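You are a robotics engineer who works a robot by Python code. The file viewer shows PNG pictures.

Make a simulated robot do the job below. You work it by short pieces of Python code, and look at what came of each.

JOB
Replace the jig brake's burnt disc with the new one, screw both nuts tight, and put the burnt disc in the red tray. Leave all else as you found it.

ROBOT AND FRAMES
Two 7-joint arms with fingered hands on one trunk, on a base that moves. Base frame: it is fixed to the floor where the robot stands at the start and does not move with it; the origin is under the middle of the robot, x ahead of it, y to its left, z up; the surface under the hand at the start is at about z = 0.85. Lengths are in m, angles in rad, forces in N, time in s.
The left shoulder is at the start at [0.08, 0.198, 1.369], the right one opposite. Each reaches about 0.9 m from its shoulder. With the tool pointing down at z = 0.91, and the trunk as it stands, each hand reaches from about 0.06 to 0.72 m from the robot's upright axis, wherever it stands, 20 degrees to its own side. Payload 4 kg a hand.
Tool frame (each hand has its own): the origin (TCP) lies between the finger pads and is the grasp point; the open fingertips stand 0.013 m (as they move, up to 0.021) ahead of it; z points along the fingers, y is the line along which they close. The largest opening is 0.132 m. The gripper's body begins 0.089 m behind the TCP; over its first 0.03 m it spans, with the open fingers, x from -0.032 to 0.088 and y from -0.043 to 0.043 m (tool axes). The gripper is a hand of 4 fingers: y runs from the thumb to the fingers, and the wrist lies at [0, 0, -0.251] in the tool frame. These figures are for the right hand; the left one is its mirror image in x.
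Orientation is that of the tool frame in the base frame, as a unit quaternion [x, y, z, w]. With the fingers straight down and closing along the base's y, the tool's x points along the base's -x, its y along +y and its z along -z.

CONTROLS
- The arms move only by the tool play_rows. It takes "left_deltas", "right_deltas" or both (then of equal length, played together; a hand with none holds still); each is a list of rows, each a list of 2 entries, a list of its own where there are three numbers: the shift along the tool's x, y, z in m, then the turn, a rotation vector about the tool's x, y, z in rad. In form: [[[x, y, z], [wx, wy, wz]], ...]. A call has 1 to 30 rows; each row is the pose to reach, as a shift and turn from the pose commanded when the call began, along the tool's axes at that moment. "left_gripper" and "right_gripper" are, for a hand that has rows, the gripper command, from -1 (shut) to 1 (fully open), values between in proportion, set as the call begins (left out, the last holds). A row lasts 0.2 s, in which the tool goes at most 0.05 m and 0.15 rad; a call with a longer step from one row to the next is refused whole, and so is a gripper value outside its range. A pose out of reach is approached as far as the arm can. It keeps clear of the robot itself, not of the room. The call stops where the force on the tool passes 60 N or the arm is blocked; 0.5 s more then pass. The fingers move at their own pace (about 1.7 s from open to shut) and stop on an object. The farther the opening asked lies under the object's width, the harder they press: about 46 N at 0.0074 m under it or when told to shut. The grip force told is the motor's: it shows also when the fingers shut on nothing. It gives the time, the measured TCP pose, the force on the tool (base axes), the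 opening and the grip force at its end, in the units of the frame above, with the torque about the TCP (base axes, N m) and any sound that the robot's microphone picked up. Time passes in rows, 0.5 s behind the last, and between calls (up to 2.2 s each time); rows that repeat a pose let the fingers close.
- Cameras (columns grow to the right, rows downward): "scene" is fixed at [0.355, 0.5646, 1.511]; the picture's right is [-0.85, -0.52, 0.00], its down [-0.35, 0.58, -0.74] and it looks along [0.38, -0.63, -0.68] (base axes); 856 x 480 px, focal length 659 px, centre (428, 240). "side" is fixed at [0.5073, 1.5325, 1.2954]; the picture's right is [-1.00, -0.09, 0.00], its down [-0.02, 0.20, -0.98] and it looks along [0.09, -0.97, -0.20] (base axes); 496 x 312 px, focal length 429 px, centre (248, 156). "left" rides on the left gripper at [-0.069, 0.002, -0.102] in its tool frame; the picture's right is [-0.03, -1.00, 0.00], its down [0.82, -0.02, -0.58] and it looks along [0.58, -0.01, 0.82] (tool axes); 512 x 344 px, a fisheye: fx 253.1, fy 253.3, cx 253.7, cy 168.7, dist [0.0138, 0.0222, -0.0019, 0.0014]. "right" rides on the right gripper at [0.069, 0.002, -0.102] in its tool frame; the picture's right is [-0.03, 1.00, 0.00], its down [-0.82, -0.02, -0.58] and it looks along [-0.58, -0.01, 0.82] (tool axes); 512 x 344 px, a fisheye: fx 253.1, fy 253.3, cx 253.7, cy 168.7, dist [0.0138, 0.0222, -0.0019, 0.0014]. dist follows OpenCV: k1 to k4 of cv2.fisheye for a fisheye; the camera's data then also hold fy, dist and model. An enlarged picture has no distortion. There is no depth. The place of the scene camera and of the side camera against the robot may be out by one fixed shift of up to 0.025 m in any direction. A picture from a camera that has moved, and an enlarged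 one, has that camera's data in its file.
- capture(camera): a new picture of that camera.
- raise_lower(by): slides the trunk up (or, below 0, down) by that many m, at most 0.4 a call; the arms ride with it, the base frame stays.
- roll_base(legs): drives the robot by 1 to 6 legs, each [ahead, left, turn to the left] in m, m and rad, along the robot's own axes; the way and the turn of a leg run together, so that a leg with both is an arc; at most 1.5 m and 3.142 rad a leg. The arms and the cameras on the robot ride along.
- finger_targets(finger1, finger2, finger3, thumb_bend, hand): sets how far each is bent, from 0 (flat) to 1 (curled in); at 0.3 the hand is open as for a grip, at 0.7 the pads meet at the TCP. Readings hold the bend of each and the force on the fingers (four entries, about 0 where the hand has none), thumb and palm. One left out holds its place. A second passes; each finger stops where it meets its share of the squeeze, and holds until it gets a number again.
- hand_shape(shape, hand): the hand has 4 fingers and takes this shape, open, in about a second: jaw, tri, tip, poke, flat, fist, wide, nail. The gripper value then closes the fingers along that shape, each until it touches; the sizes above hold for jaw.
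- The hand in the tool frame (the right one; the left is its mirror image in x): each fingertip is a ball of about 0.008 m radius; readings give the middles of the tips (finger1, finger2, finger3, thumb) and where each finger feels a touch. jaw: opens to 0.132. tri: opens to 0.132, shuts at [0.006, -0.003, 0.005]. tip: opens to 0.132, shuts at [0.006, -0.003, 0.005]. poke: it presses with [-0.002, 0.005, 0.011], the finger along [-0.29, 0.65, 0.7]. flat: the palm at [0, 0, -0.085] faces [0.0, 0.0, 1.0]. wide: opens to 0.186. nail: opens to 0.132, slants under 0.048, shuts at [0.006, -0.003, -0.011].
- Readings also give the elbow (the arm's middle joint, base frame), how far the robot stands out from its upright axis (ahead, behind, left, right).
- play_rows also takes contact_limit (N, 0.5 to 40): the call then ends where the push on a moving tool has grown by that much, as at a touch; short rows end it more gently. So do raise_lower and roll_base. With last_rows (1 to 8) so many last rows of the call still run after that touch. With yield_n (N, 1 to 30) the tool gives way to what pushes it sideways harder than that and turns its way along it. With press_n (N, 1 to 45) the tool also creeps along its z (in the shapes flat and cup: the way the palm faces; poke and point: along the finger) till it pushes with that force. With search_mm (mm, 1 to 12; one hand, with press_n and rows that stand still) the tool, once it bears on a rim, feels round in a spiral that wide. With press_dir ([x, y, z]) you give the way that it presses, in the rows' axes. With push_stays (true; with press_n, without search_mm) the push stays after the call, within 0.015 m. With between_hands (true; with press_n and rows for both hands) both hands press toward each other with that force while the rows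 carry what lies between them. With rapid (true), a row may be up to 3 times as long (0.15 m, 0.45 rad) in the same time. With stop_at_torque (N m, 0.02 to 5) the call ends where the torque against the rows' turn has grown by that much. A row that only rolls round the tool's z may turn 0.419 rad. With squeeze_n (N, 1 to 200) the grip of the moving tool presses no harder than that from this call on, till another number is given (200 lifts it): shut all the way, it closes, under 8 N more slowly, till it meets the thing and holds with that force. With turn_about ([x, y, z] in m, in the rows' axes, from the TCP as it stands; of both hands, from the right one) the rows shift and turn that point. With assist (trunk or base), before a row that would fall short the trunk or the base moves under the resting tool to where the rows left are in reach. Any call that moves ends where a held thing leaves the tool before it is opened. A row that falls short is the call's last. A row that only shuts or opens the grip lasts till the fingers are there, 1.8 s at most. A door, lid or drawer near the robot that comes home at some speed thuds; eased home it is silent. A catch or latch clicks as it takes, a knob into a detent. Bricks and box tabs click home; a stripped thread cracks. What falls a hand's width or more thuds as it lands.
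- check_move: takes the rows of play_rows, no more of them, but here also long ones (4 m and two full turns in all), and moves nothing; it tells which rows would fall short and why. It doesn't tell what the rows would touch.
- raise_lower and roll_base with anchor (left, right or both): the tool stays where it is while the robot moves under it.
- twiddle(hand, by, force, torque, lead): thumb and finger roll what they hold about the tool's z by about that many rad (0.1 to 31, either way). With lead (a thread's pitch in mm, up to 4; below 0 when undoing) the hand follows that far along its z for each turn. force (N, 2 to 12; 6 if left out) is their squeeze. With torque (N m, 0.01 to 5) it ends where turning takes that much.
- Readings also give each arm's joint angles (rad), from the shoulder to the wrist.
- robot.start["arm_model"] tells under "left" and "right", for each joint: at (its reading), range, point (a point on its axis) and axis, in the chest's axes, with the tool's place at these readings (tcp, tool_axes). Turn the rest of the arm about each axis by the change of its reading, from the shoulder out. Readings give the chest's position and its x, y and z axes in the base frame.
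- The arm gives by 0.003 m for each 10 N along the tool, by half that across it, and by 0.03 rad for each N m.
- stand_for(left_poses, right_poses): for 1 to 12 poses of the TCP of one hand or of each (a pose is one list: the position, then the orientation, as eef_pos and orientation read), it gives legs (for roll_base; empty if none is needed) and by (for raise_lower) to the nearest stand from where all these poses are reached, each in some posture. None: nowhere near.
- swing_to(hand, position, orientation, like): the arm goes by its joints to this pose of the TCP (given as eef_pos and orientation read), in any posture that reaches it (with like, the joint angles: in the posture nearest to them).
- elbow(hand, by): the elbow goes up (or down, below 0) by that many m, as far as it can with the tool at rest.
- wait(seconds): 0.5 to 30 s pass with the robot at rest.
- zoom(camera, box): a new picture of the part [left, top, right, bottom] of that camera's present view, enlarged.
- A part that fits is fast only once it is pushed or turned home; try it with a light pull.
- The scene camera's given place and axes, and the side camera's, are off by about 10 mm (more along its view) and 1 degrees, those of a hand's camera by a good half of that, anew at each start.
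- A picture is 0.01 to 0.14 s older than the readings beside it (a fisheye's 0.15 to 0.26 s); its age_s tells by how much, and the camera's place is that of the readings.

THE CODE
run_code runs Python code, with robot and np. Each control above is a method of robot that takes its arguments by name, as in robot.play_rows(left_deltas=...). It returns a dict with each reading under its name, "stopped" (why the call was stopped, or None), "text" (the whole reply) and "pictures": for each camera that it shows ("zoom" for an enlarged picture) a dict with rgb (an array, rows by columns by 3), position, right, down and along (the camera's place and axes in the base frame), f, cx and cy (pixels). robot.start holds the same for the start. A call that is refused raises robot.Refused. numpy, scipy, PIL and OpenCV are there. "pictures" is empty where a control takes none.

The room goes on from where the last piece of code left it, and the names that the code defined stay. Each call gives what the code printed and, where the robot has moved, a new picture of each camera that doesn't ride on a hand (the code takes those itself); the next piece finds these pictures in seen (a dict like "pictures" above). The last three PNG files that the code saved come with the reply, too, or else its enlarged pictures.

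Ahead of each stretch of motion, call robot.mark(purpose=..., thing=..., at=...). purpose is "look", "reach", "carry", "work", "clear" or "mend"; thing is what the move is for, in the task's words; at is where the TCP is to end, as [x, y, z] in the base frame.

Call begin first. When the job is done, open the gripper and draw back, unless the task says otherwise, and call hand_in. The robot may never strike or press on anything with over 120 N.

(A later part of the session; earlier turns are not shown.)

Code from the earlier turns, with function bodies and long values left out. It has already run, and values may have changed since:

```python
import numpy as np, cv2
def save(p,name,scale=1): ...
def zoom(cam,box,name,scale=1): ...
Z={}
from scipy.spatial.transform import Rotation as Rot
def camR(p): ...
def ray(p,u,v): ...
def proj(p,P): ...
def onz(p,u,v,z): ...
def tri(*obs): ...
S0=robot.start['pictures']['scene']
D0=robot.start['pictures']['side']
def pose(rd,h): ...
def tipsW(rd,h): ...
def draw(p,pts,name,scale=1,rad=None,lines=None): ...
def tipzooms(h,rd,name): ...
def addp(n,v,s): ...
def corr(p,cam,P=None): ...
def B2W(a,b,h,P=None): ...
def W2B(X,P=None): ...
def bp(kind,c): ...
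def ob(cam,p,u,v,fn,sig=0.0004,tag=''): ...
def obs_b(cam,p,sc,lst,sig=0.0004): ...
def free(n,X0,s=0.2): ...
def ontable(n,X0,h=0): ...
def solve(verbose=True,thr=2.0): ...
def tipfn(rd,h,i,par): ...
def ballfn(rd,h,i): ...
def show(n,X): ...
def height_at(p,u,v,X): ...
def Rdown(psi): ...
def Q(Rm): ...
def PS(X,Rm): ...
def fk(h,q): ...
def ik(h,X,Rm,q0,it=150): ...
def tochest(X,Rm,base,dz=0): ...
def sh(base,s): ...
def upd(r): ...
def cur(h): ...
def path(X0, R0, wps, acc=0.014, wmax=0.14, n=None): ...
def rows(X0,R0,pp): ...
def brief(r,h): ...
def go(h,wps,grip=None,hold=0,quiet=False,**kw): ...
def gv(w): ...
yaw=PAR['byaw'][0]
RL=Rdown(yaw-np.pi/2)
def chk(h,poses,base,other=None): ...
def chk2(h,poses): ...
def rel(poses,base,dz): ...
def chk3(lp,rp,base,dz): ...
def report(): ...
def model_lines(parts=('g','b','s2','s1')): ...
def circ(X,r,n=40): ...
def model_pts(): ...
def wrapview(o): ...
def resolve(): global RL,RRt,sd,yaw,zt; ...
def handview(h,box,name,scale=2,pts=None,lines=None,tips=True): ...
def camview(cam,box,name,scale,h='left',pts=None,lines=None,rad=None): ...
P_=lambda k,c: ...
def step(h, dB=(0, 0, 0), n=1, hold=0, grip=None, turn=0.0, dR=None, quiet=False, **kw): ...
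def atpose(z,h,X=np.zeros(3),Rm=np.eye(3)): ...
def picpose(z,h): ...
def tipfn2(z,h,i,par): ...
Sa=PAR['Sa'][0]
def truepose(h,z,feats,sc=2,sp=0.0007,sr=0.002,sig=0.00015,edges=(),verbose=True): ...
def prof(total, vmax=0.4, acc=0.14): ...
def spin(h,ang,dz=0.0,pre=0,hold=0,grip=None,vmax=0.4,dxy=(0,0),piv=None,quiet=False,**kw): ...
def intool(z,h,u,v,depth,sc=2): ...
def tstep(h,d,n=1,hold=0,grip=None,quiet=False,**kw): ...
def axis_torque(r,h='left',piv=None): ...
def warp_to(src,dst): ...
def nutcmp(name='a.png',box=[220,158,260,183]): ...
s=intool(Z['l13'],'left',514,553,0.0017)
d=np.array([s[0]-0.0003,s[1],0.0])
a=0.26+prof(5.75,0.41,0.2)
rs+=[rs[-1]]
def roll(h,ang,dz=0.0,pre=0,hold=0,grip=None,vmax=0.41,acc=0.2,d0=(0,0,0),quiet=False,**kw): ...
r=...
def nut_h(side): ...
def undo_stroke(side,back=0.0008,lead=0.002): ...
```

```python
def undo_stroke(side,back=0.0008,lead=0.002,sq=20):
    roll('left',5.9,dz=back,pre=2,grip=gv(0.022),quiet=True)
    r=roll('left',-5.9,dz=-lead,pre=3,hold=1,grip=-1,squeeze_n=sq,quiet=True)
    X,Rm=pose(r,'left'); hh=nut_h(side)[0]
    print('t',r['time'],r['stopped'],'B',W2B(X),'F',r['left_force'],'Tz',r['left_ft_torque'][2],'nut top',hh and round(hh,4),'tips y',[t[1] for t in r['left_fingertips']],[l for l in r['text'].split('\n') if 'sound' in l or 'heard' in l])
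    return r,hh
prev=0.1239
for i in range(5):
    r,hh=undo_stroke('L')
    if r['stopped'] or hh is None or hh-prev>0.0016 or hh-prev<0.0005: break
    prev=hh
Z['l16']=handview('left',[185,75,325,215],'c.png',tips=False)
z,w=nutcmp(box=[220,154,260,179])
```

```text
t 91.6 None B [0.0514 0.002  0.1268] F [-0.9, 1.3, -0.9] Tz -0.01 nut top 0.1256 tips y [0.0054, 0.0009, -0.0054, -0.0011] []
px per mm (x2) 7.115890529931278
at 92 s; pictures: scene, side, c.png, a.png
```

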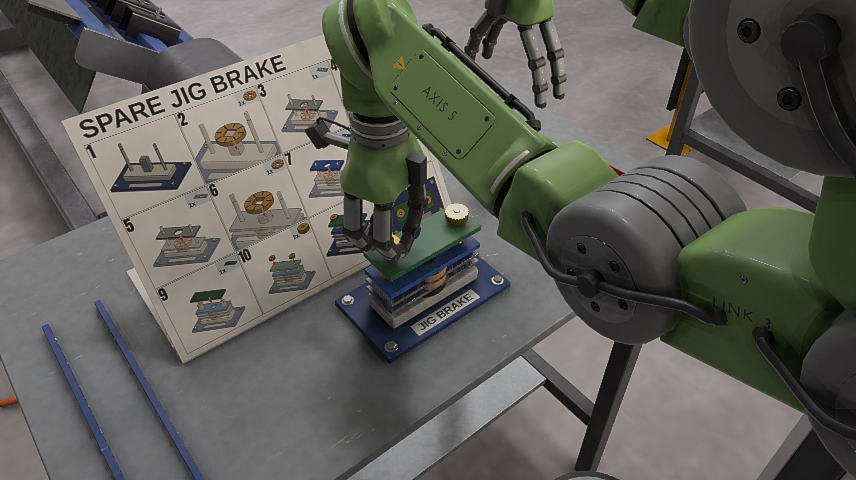

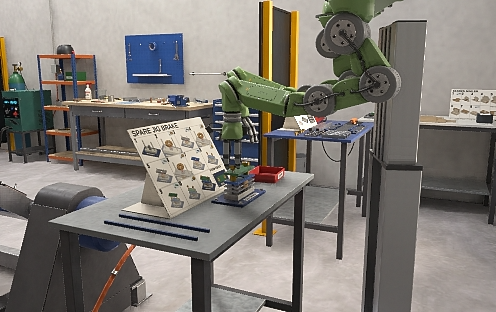

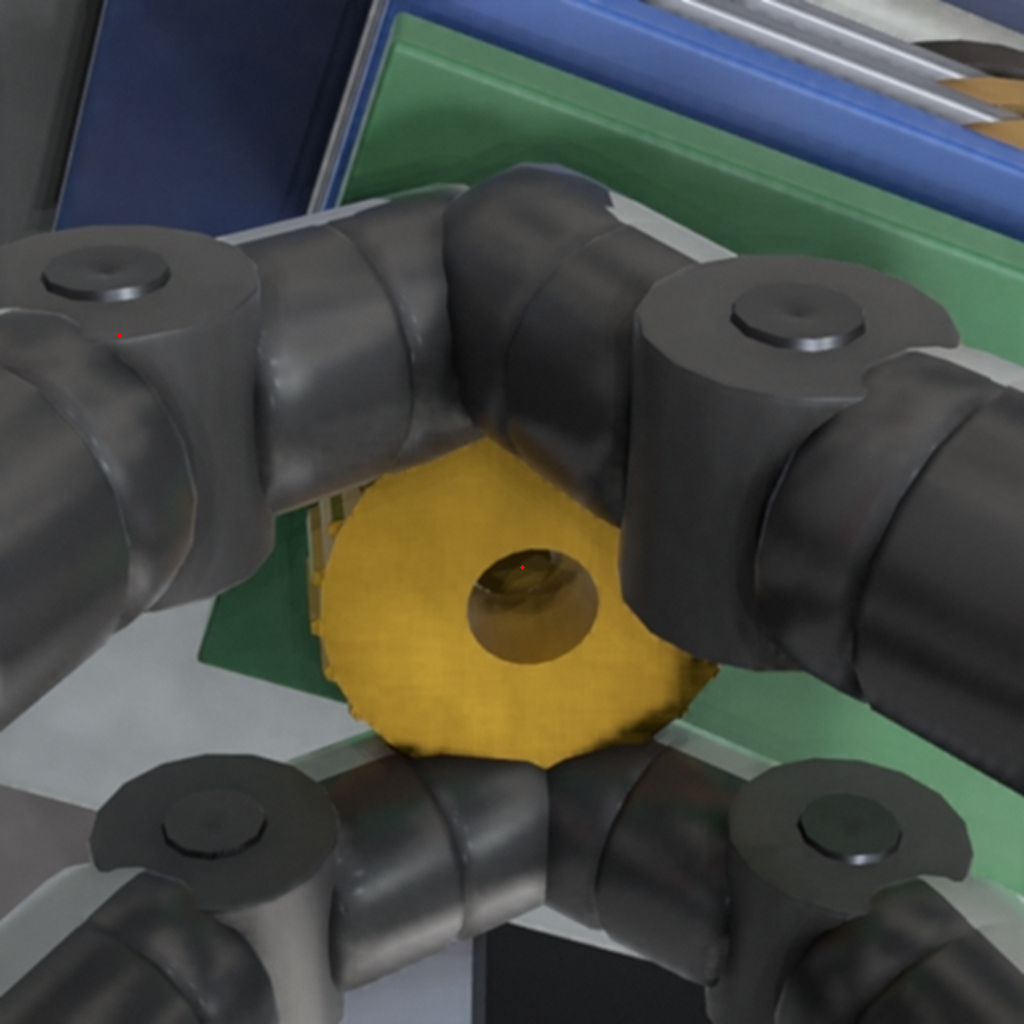

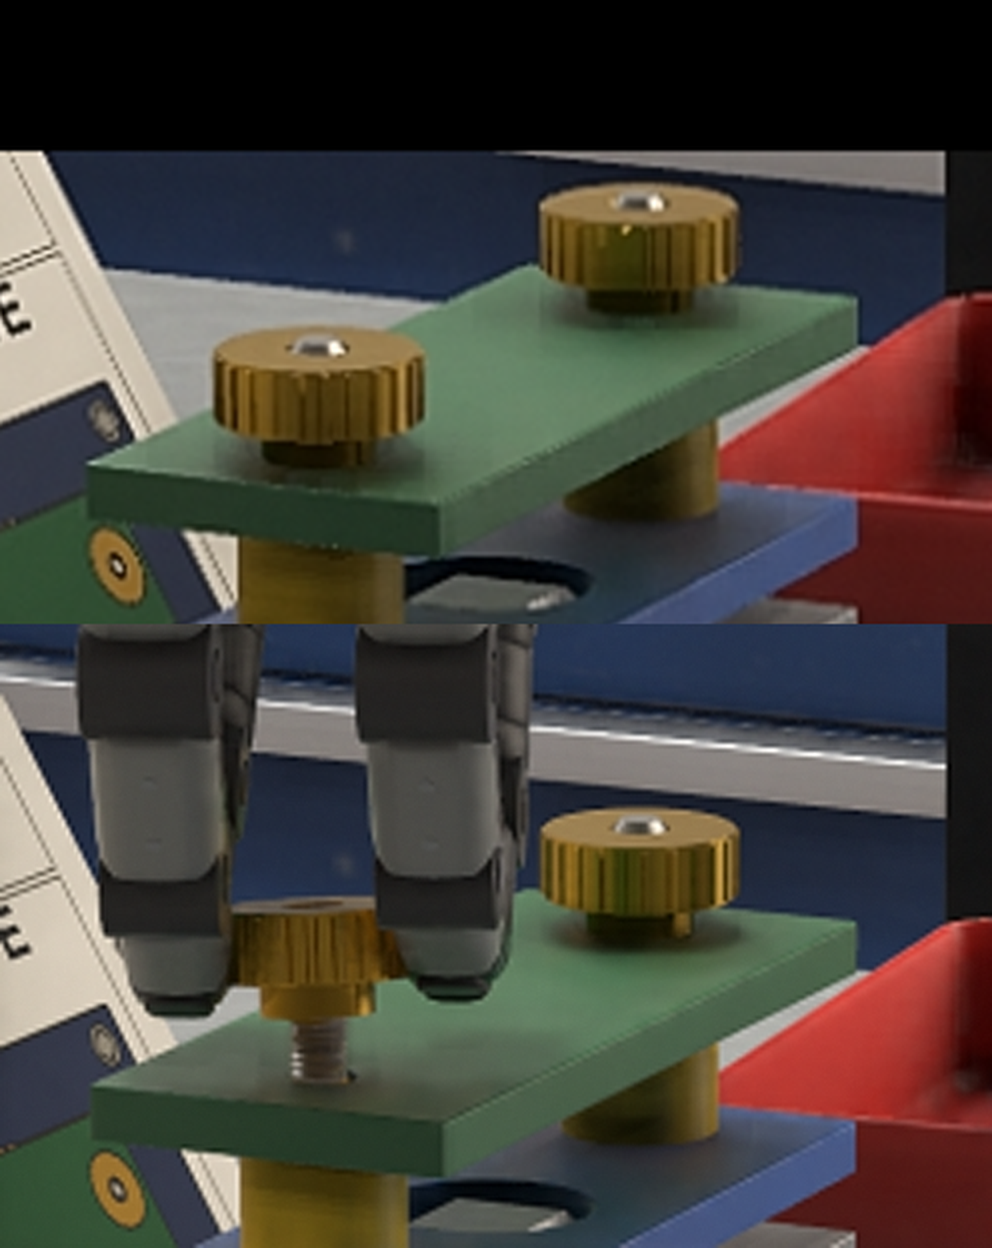

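```python
robot.mark(purpose='reach',thing='left nut',at=list(map(float,B2W(Sa,0,0.125)+cur('left')[1]@np.array([0.018,0,0]))))
rs=[[[0,0,0.0015],[0,0,0]],[[0,0,0.002],[0,0,0]]]+[[[0.0175*k,0,0.002],[0,0,0]] for k in (0.15,0.55,0.9,1,1)]
r=upd(robot.play_rows(left_deltas=rs,left_gripper=gv(0.040))); brief(r,'left')
print(nut_h('L')[0])
Z['l17']=handview('left',[185,45,325,185],'c.png',tips=False)
z,w=nutcmp(box=[220,154,260,179])
```

```text
left t 93.3 stop None B [ 0.0453 -0.0139  0.1231] psi-yaw 0.3783 tilt [-0.002  0.002] F [0.5, 0.2, -0.1] T [0.02, -0.01, 0.03] w 0.04 g 0.1 ff [0.1, 0.0, 0.0, 0.0, 0.0, 0.0]
   | left joints allow a turn about the tool's z of: [6.283, -0.175]
0.08299424299916391
px per mm (x2) 7.115890529931278
at 93 s; pictures: scene, side, c.png, a.png
```

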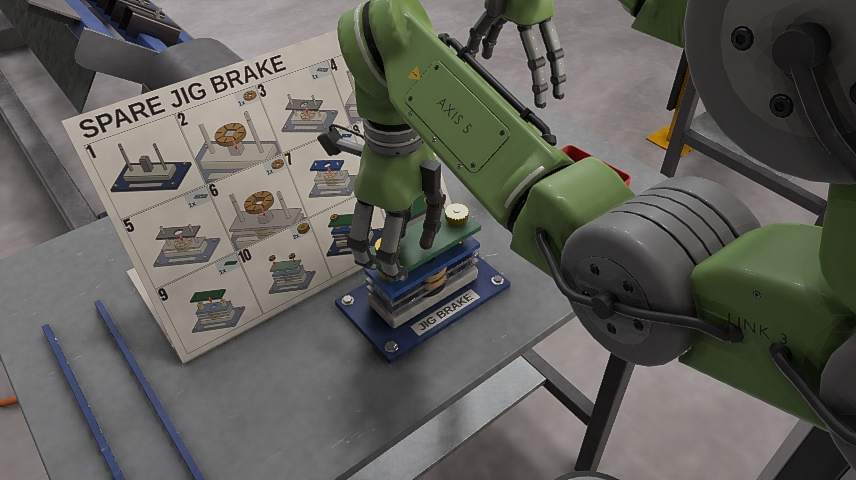

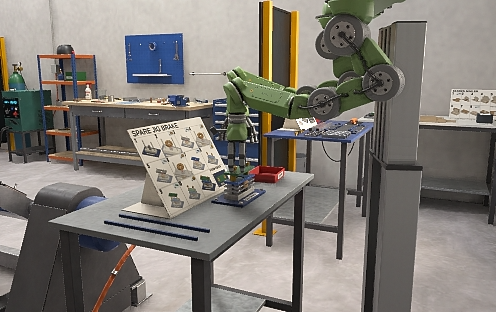

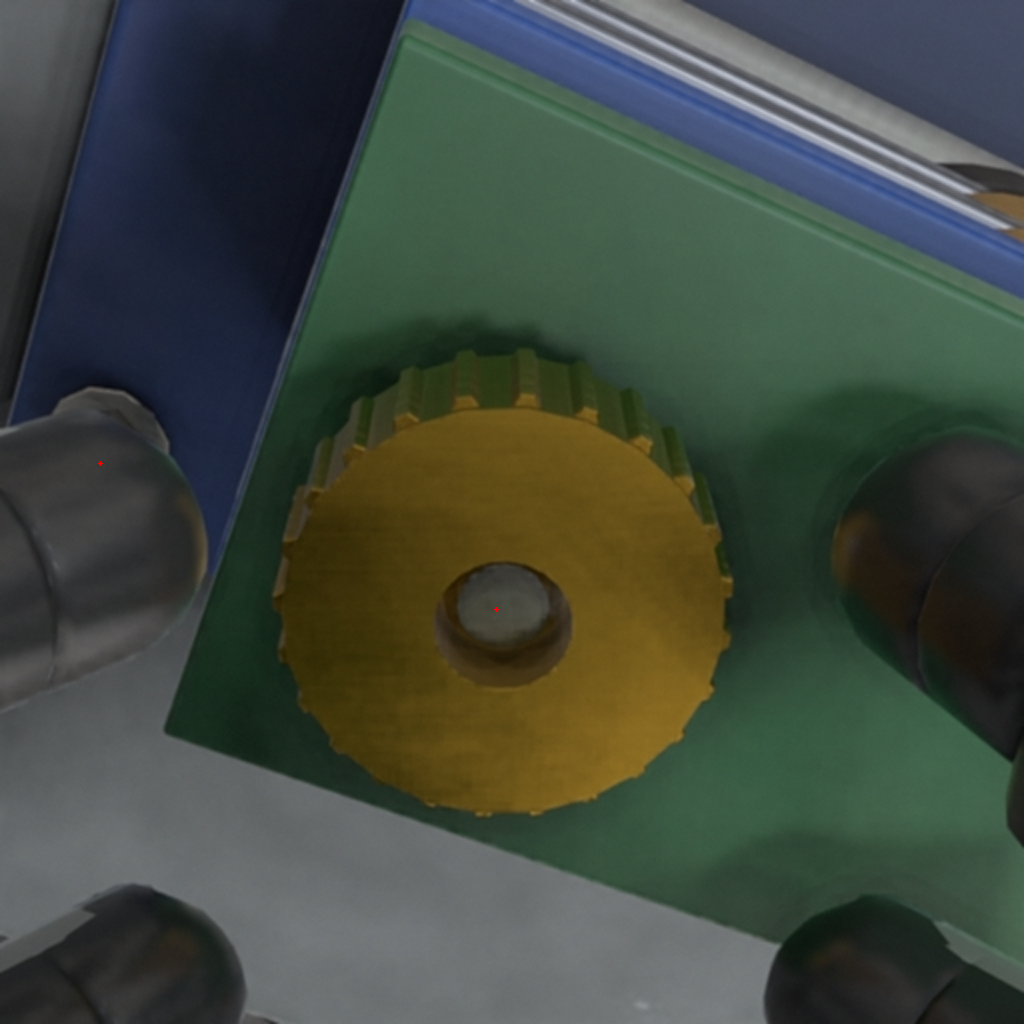

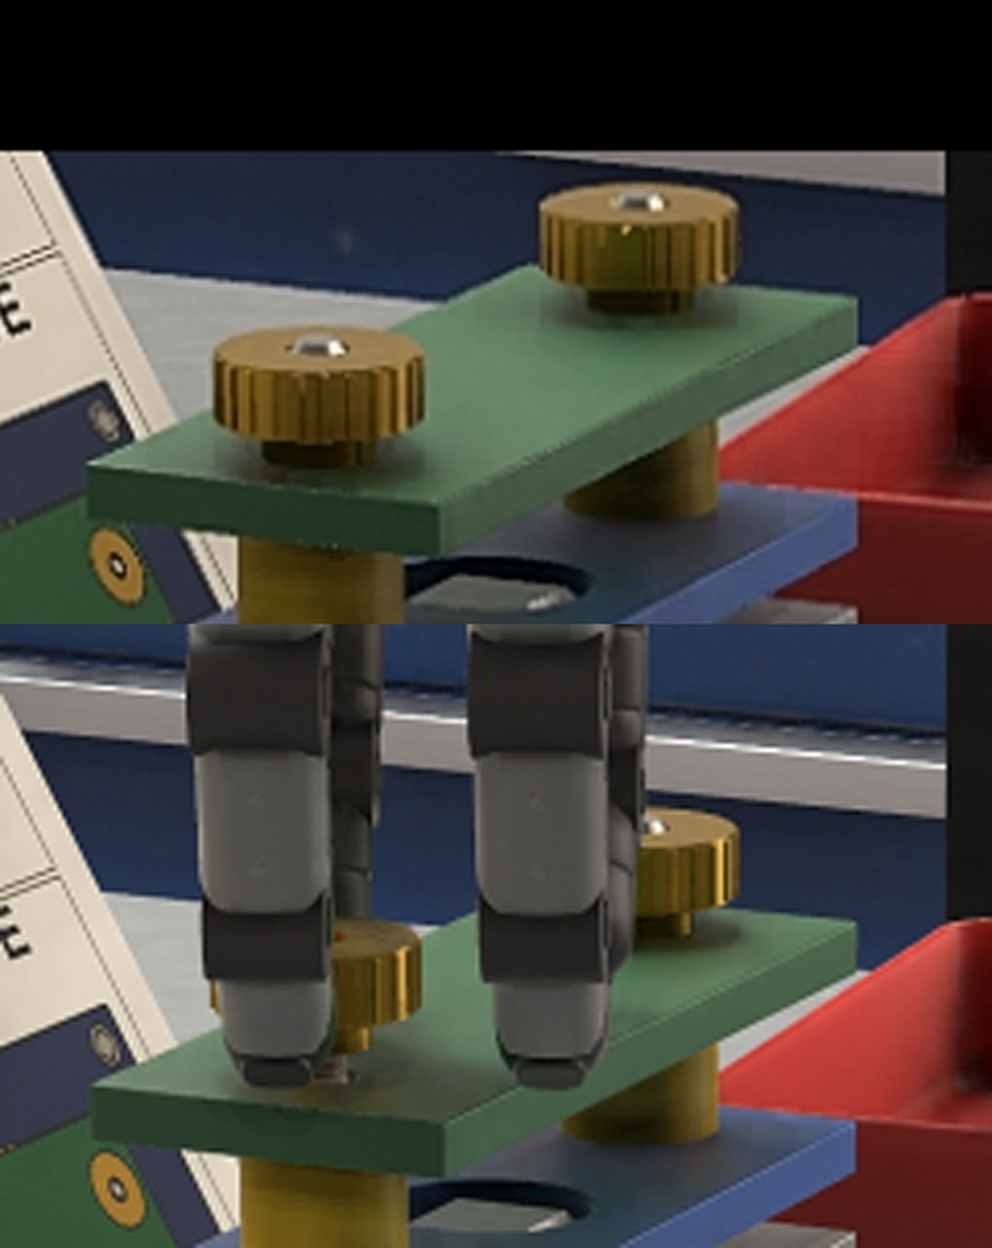

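```python
s=intool(Z['l17'],'left',503,624,0.0); print(s)
r=tstep('left',[s[0]+0.0177,s[1],-0.0003],hold=7,grip=-1,squeeze_n=8); print(r['left_fingertips'])
Z['l18']=handview('left',[185,45,325,185],'b.png',tips=False)
robot.mark(purpose='carry',thing='left nut',at=list(map(float,B2W(0.20+0.018,-0.085,0.016))))
r=tstep('left',[0,0,-0.005],n=2,hold=1)
Z['l19']=handview('left',[185,45,325,185],'c.png',tips=False)
z,w=nutcmp(box=[220,154,260,179])
```

```text
[-0.0153  0.0012  0.    ]
left t 95.4 stop None B [ 0.0457 -0.0159  0.1221] psi-yaw 0.3783 tilt [-0.002  0.002] F [-0.2, -1.1, -0.7] T [-0.02, -0.04, -0.01] w 0.0152 g 7.4 ff [0.0, 0.1, 0.0, 0.0, 0.7, 0.0]
   | left_touch: [-, -, -, [-0.0171, -0.0147, 0.0058]]
   | left joints allow a turn about the tool's z of: [6.283, -0.175]
[[-0.0178, 0.0219, 0.0051], [0.0187, 0.0077, 0.0056], [0.0179, -0.006, 0.0061], [-0.0182, -0.0212, 0.0067]]
left t 96.6 stop None B [ 0.0452 -0.0163  0.1292] psi-yaw 0.3743 tilt [-0.004  -0.0001] F [0.1, -2.7, -1.2] T [-0.06, 0.03, -0.04] w 0.0141 g 8.2 ff [4.9, 0.0, 0.0, 0.0, 7.6, 0.0]
   | left_touch: [[-0.0197, 0.0134, 0.004], -, -, [-0.0171, -0.0144, 0.0046]]
   | left joints allow a turn about the tool's z of: [6.283, -0.175]
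px per mm (x2) 7.115890529931278
at 97 s; pictures: scene, side, b.png, c.png, a.png
```

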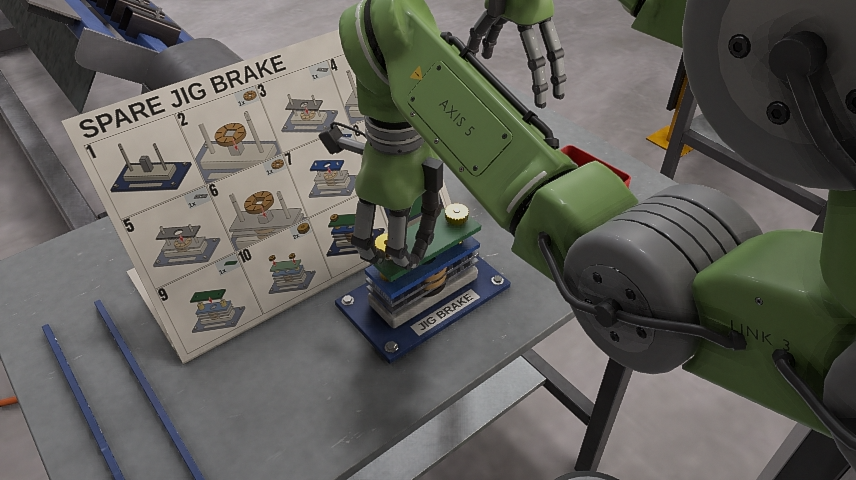

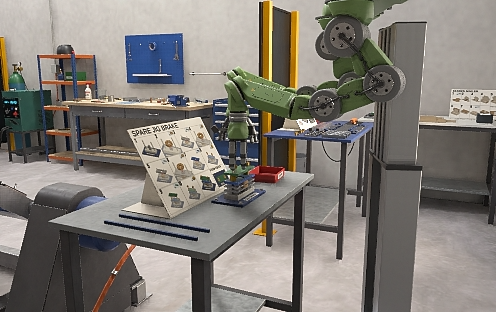

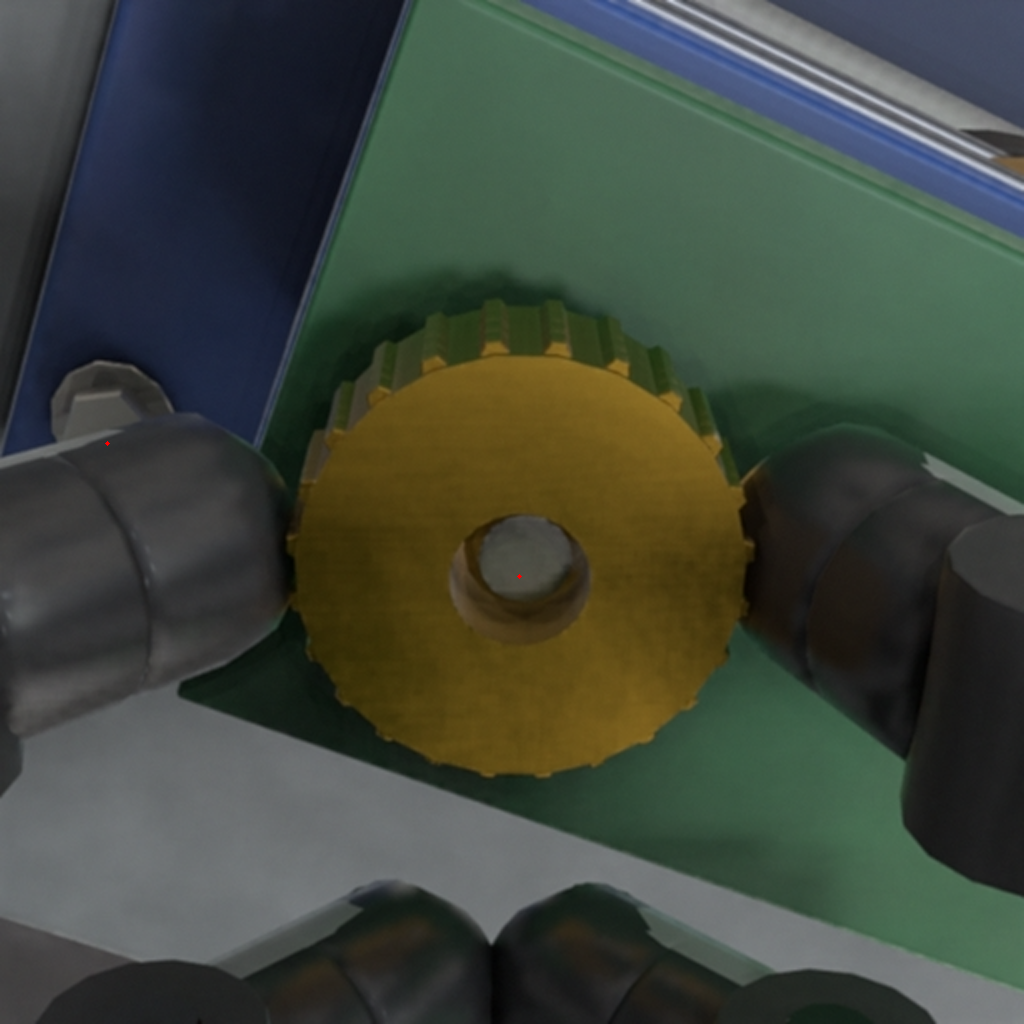

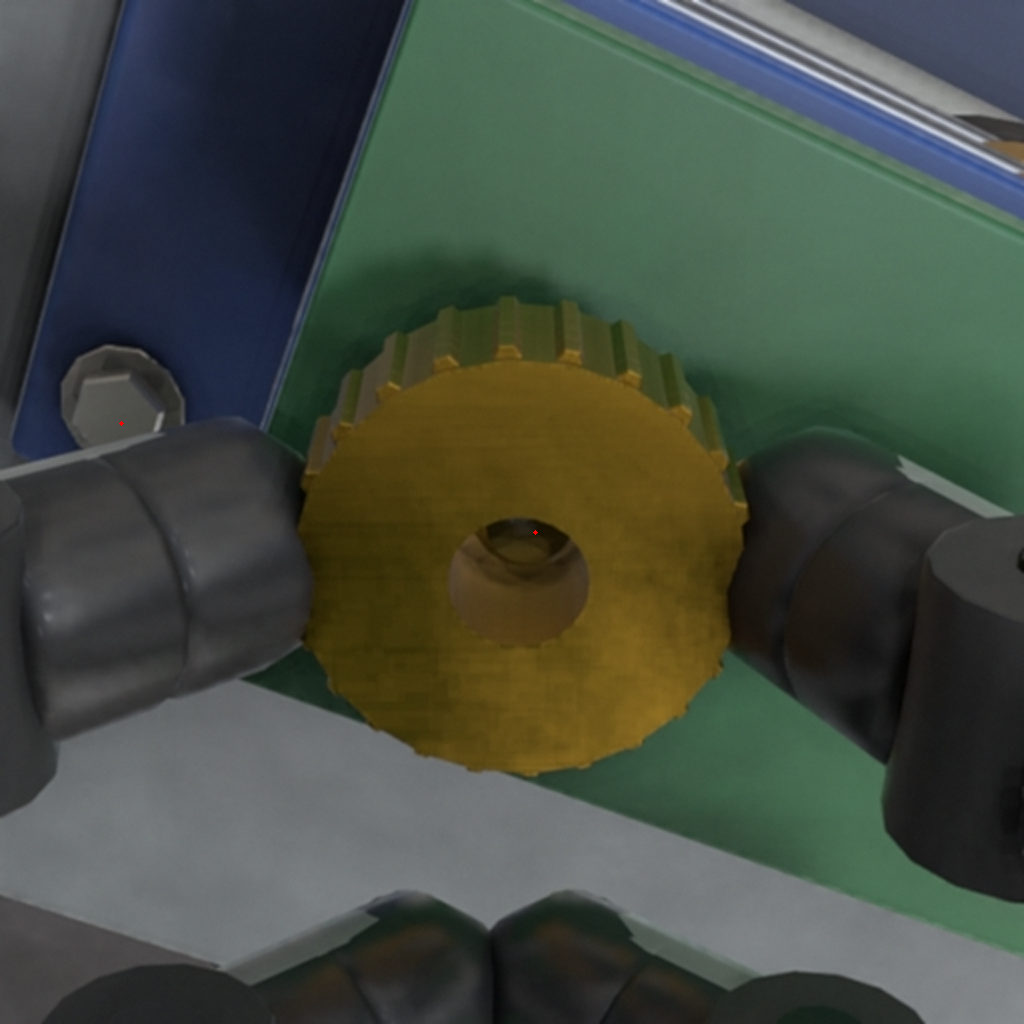

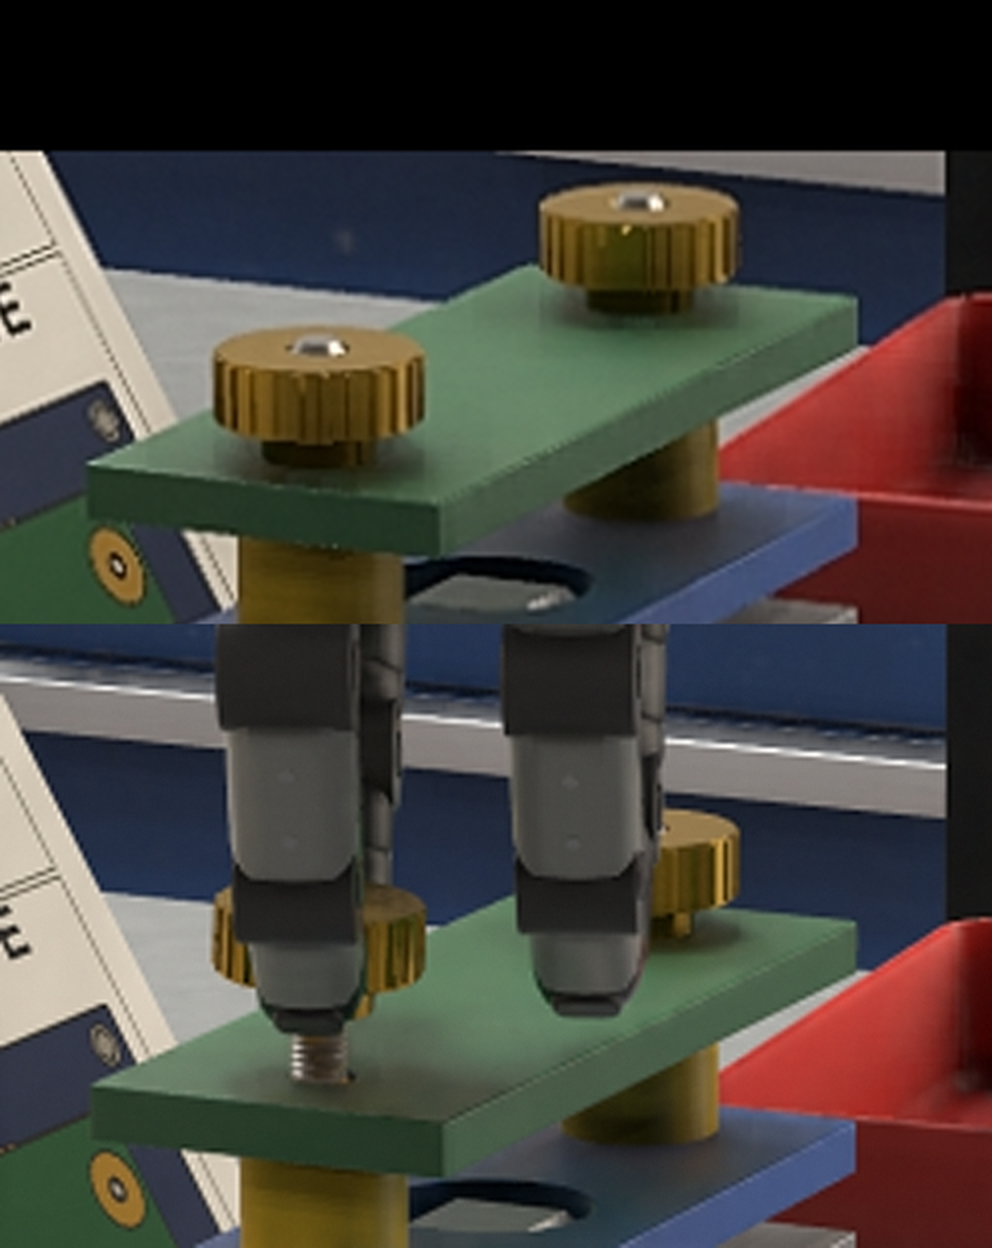

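```python
CMD={'left':None,'right':None}
def go(h,wps,grip=None,hold=0,pre=0,quiet=False,start=None,**kw):
    X0,R0=start if start is not None else cur(h)
    pp=path(X0,R0,wps); pp=[(X0,R0)]*pre+pp+[pp[-1]]*hold
    assert len(pp)<=30,len(pp)
    a={h+'_deltas':rows(X0,R0,pp)}
    t=robot.check_move(**a)['text']
    if 'every row' not in t: raise RuntimeError(t)
    if grip is not None: a[h+'_gripper']=float(grip)
    r=upd(robot.play_rows(**a,**kw)); CMD[h]=pp[-1] if not r['stopped'] else None
    if not quiet: brief(r,h)
    return r
def est(h,gain=0.4):
    # blend of the last commanded target and the reading
    X,Rm=cur(h)
    if CMD[h] is None or np.linalg.norm(CMD[h][0]-X)>0.006: return X,Rm
    Xc,Rc=CMD[h]; return Xc+gain*(X-Xc), Rot.from_rotvec(gain*Rot.from_matrix(Rm@Rc.T).as_rotvec()).as_matrix()@Rc
SPOT={'nutL':(0.235,-0.085),'nutR':(0.165,-0.085),'spL':(0.235,0.005),'spR':(0.165,0.005)}
X0,R0=cur('left'); R0v=Rdown(np.arctan2(-R0[0,1],R0[1,1]))
a,b=SPOT['nutL']; a+=0.018
robot.mark(purpose='carry',thing='left nut',at=list(map(float,B2W(a,b,0.015))))
r=go('left',[(X0+[0,0,0.028],R0v,0.008,0.008),(B2W(0.16,-0.06,0.15),Rdown(yaw-0.75),0.04,0.04),(B2W(a,b,0.06),RL,0.04,0.02),(B2W(a,b,0.025),RL,0.015,0),(B2W(a,b,0.0152),RL,0.004,0)],hold=1)
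Z['l20']=handview('left',[185,45,325,185],'c.png',tips=False)
def sideview(X,name='a.png',w=50,scale=2.5,cam='side',**kw):
    c=corr(D0 if cam=='side' else S0,cam); u,v=proj(c,X)[0]; hh=w*(312/496 if cam=='side' else 480/856)
    z=robot.zoom(camera=cam,box=[int(u-w/2),int(v-hh/2),int(u+w/2),int(v+hh/2)])['pictures']['zoom']
    draw(corr(z,cam),kw.get('pts',[]),name,scale,lines=kw.get('lines')); return z
z=sideview(B2W(a,b,0.02),scale=2)
```

```text
left t 102.0 stop None B [ 0.2533 -0.0854  0.0149] psi-yaw -1.5703 tilt [0.0037 0.0051] F [-0.8, -1.2, -0.6] T [-0.01, -0.03, -0.03] w 0.014 g 8.1 ff [6.5, 0.1, 0.1, 0.1, 6.5, 0.0]
   | left_touch: [[-0.0186, 0.0136, 0.0036], -, -, [-0.0171, -0.0122, 0.0055]]
   | left joints allow a turn about the tool's z of: [3.316, -2.967]
at 102 s; pictures: scene, side, c.png, a.png
```

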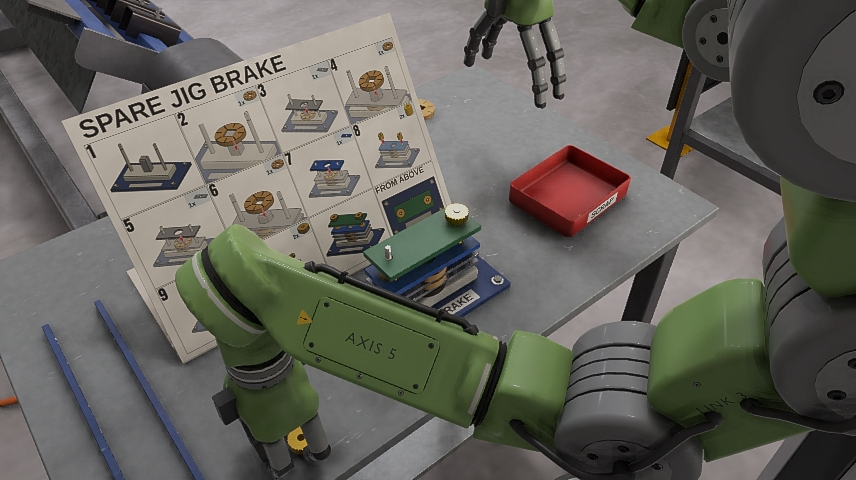

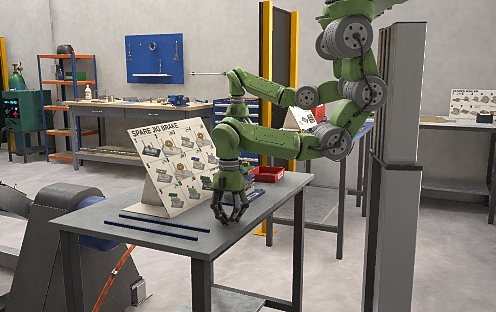

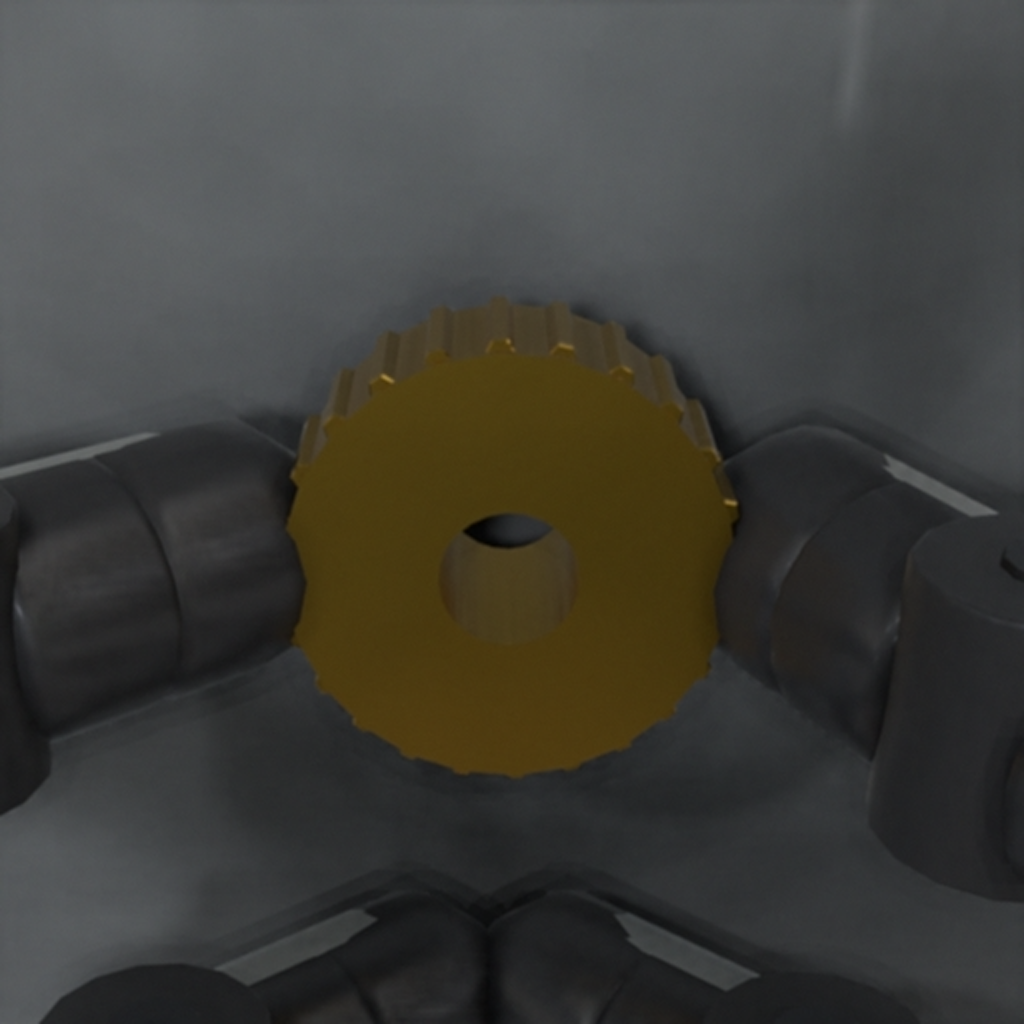

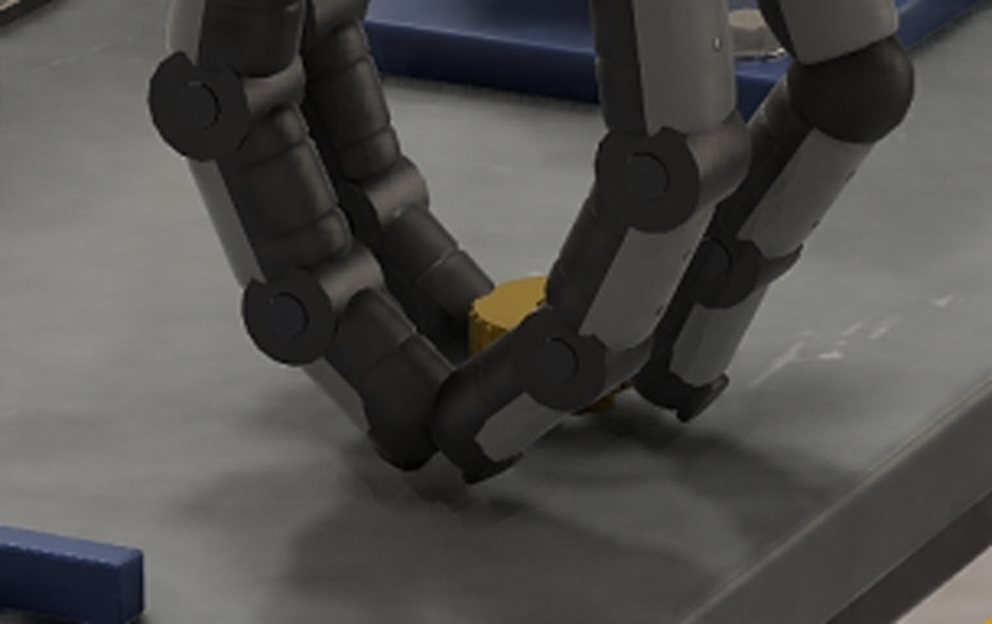

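```python
r=step('left',(0,0,-0.005),n=5,contact_limit=2.0); print(r['left_elbow'])
z=sideview(B2W(a,b,0.02),scale=2)
```

```text
left t 103.4 stop stopped in row 4 (left hand): the force on the tool changed by as much as was asked; the commanded pose now lies on the row's line, as far along as the tool got B [ 0.2548 -0.0863  0.0131] psi-yaw -1.5703 tilt [0.0033 0.0023] F [0.5, -0.2, -0.1] T [-0.02, 0.03, -0.01] w 0.0141 g 8.3 ff [6.8, 0.1, 0.1, 0.0, 6.6, 0.1]
   | left_touch: [[-0.0192, 0.0147, 0.0046], -, -, [-0.0162, -0.0133, 0.0055]]
   | left joints allow a turn about the tool's z of: [3.316, -2.967]
   | stopped in row 4 (left hand): the force on the tool changed by as much as was asked; the commanded pose now lies on the row's line, as far along as the tool got
[0.367, 0.2596, 1.0878]
at 103 s; pictures: scene, side, a.png
```

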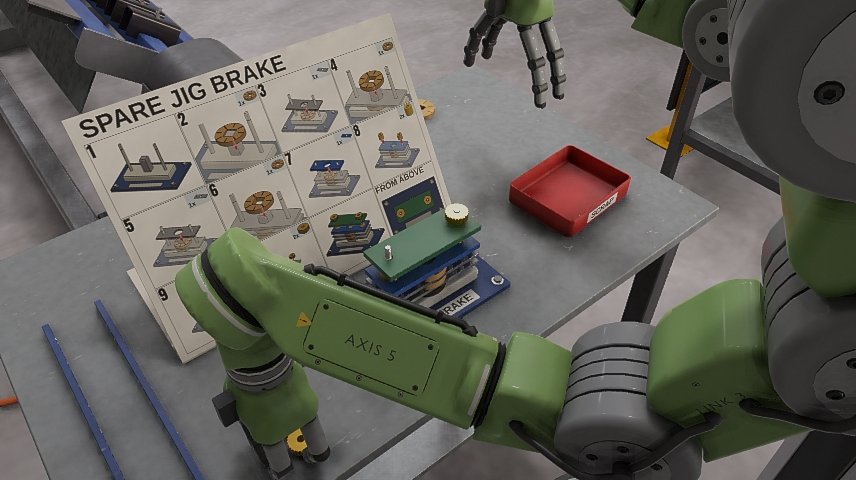

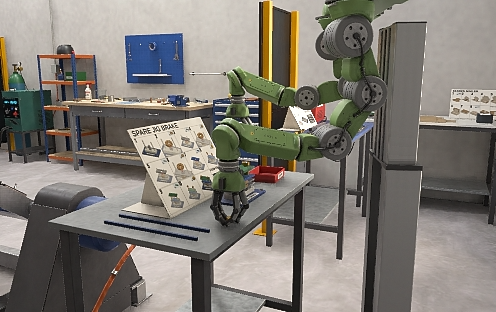

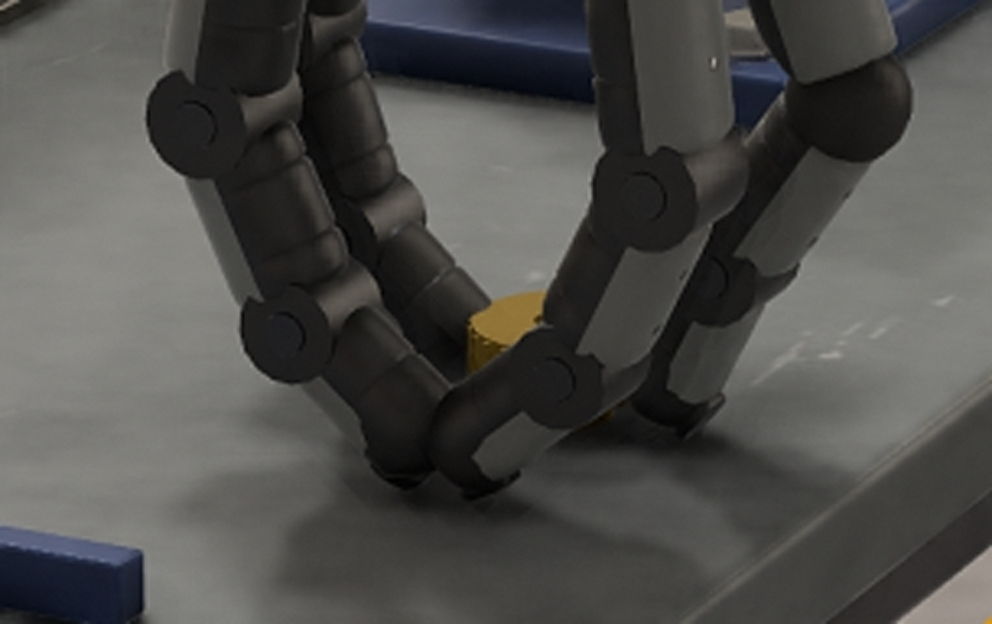

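```python
PUT={'nutL':cur('left')}
X0,R0=cur('left')
Rw=Rdown(yaw-np.pi/2-2.1); XT=B2W(-Sa,0,0.1195)+Rw@np.array([0.018,0,0])
robot.mark(purpose='clear',thing='left nut',at=list(map(float,X0+[0,0,0.05])))
r=tstep('left',[0,0,0],hold=1,grip=gv(0.042),quiet=True)
Z['nutL_put']=handview('left',[185,45,325,185],'b.png',tips=False)
robot.mark(purpose='reach',thing='right nut',at=list(map(float,XT)))
r=go('left',[(X0+[0,0,0.05],RL,0.025,0.02),(B2W(0.15,-0.06,0.16),Rdown(yaw-np.pi/2-0.7),0.045,0.05),(XT+[0,0,0.045],Rw,0.045,0.02),(XT,Rw,0.012,0)],hold=1)
Z['l21']=handview('left',[185,45,325,185],'c.png',tips=False)
```

```text
left t 110.8 stop None B [-0.0624  0.0184  0.1201] psi-yaw 2.6109 tilt [ 0.001  -0.0027] F [-0.6, 0.9, 0.1] T [-0.01, 0.01, 0.04] w 0.0429 g 0.1 ff [0.1, 0.1, 0.0, 0.1, 0.1, 0.0]
   | left joints allow a turn about the tool's z of: [2.443, -4.014]
at 111 s; pictures: scene, side, b.png, c.png
```

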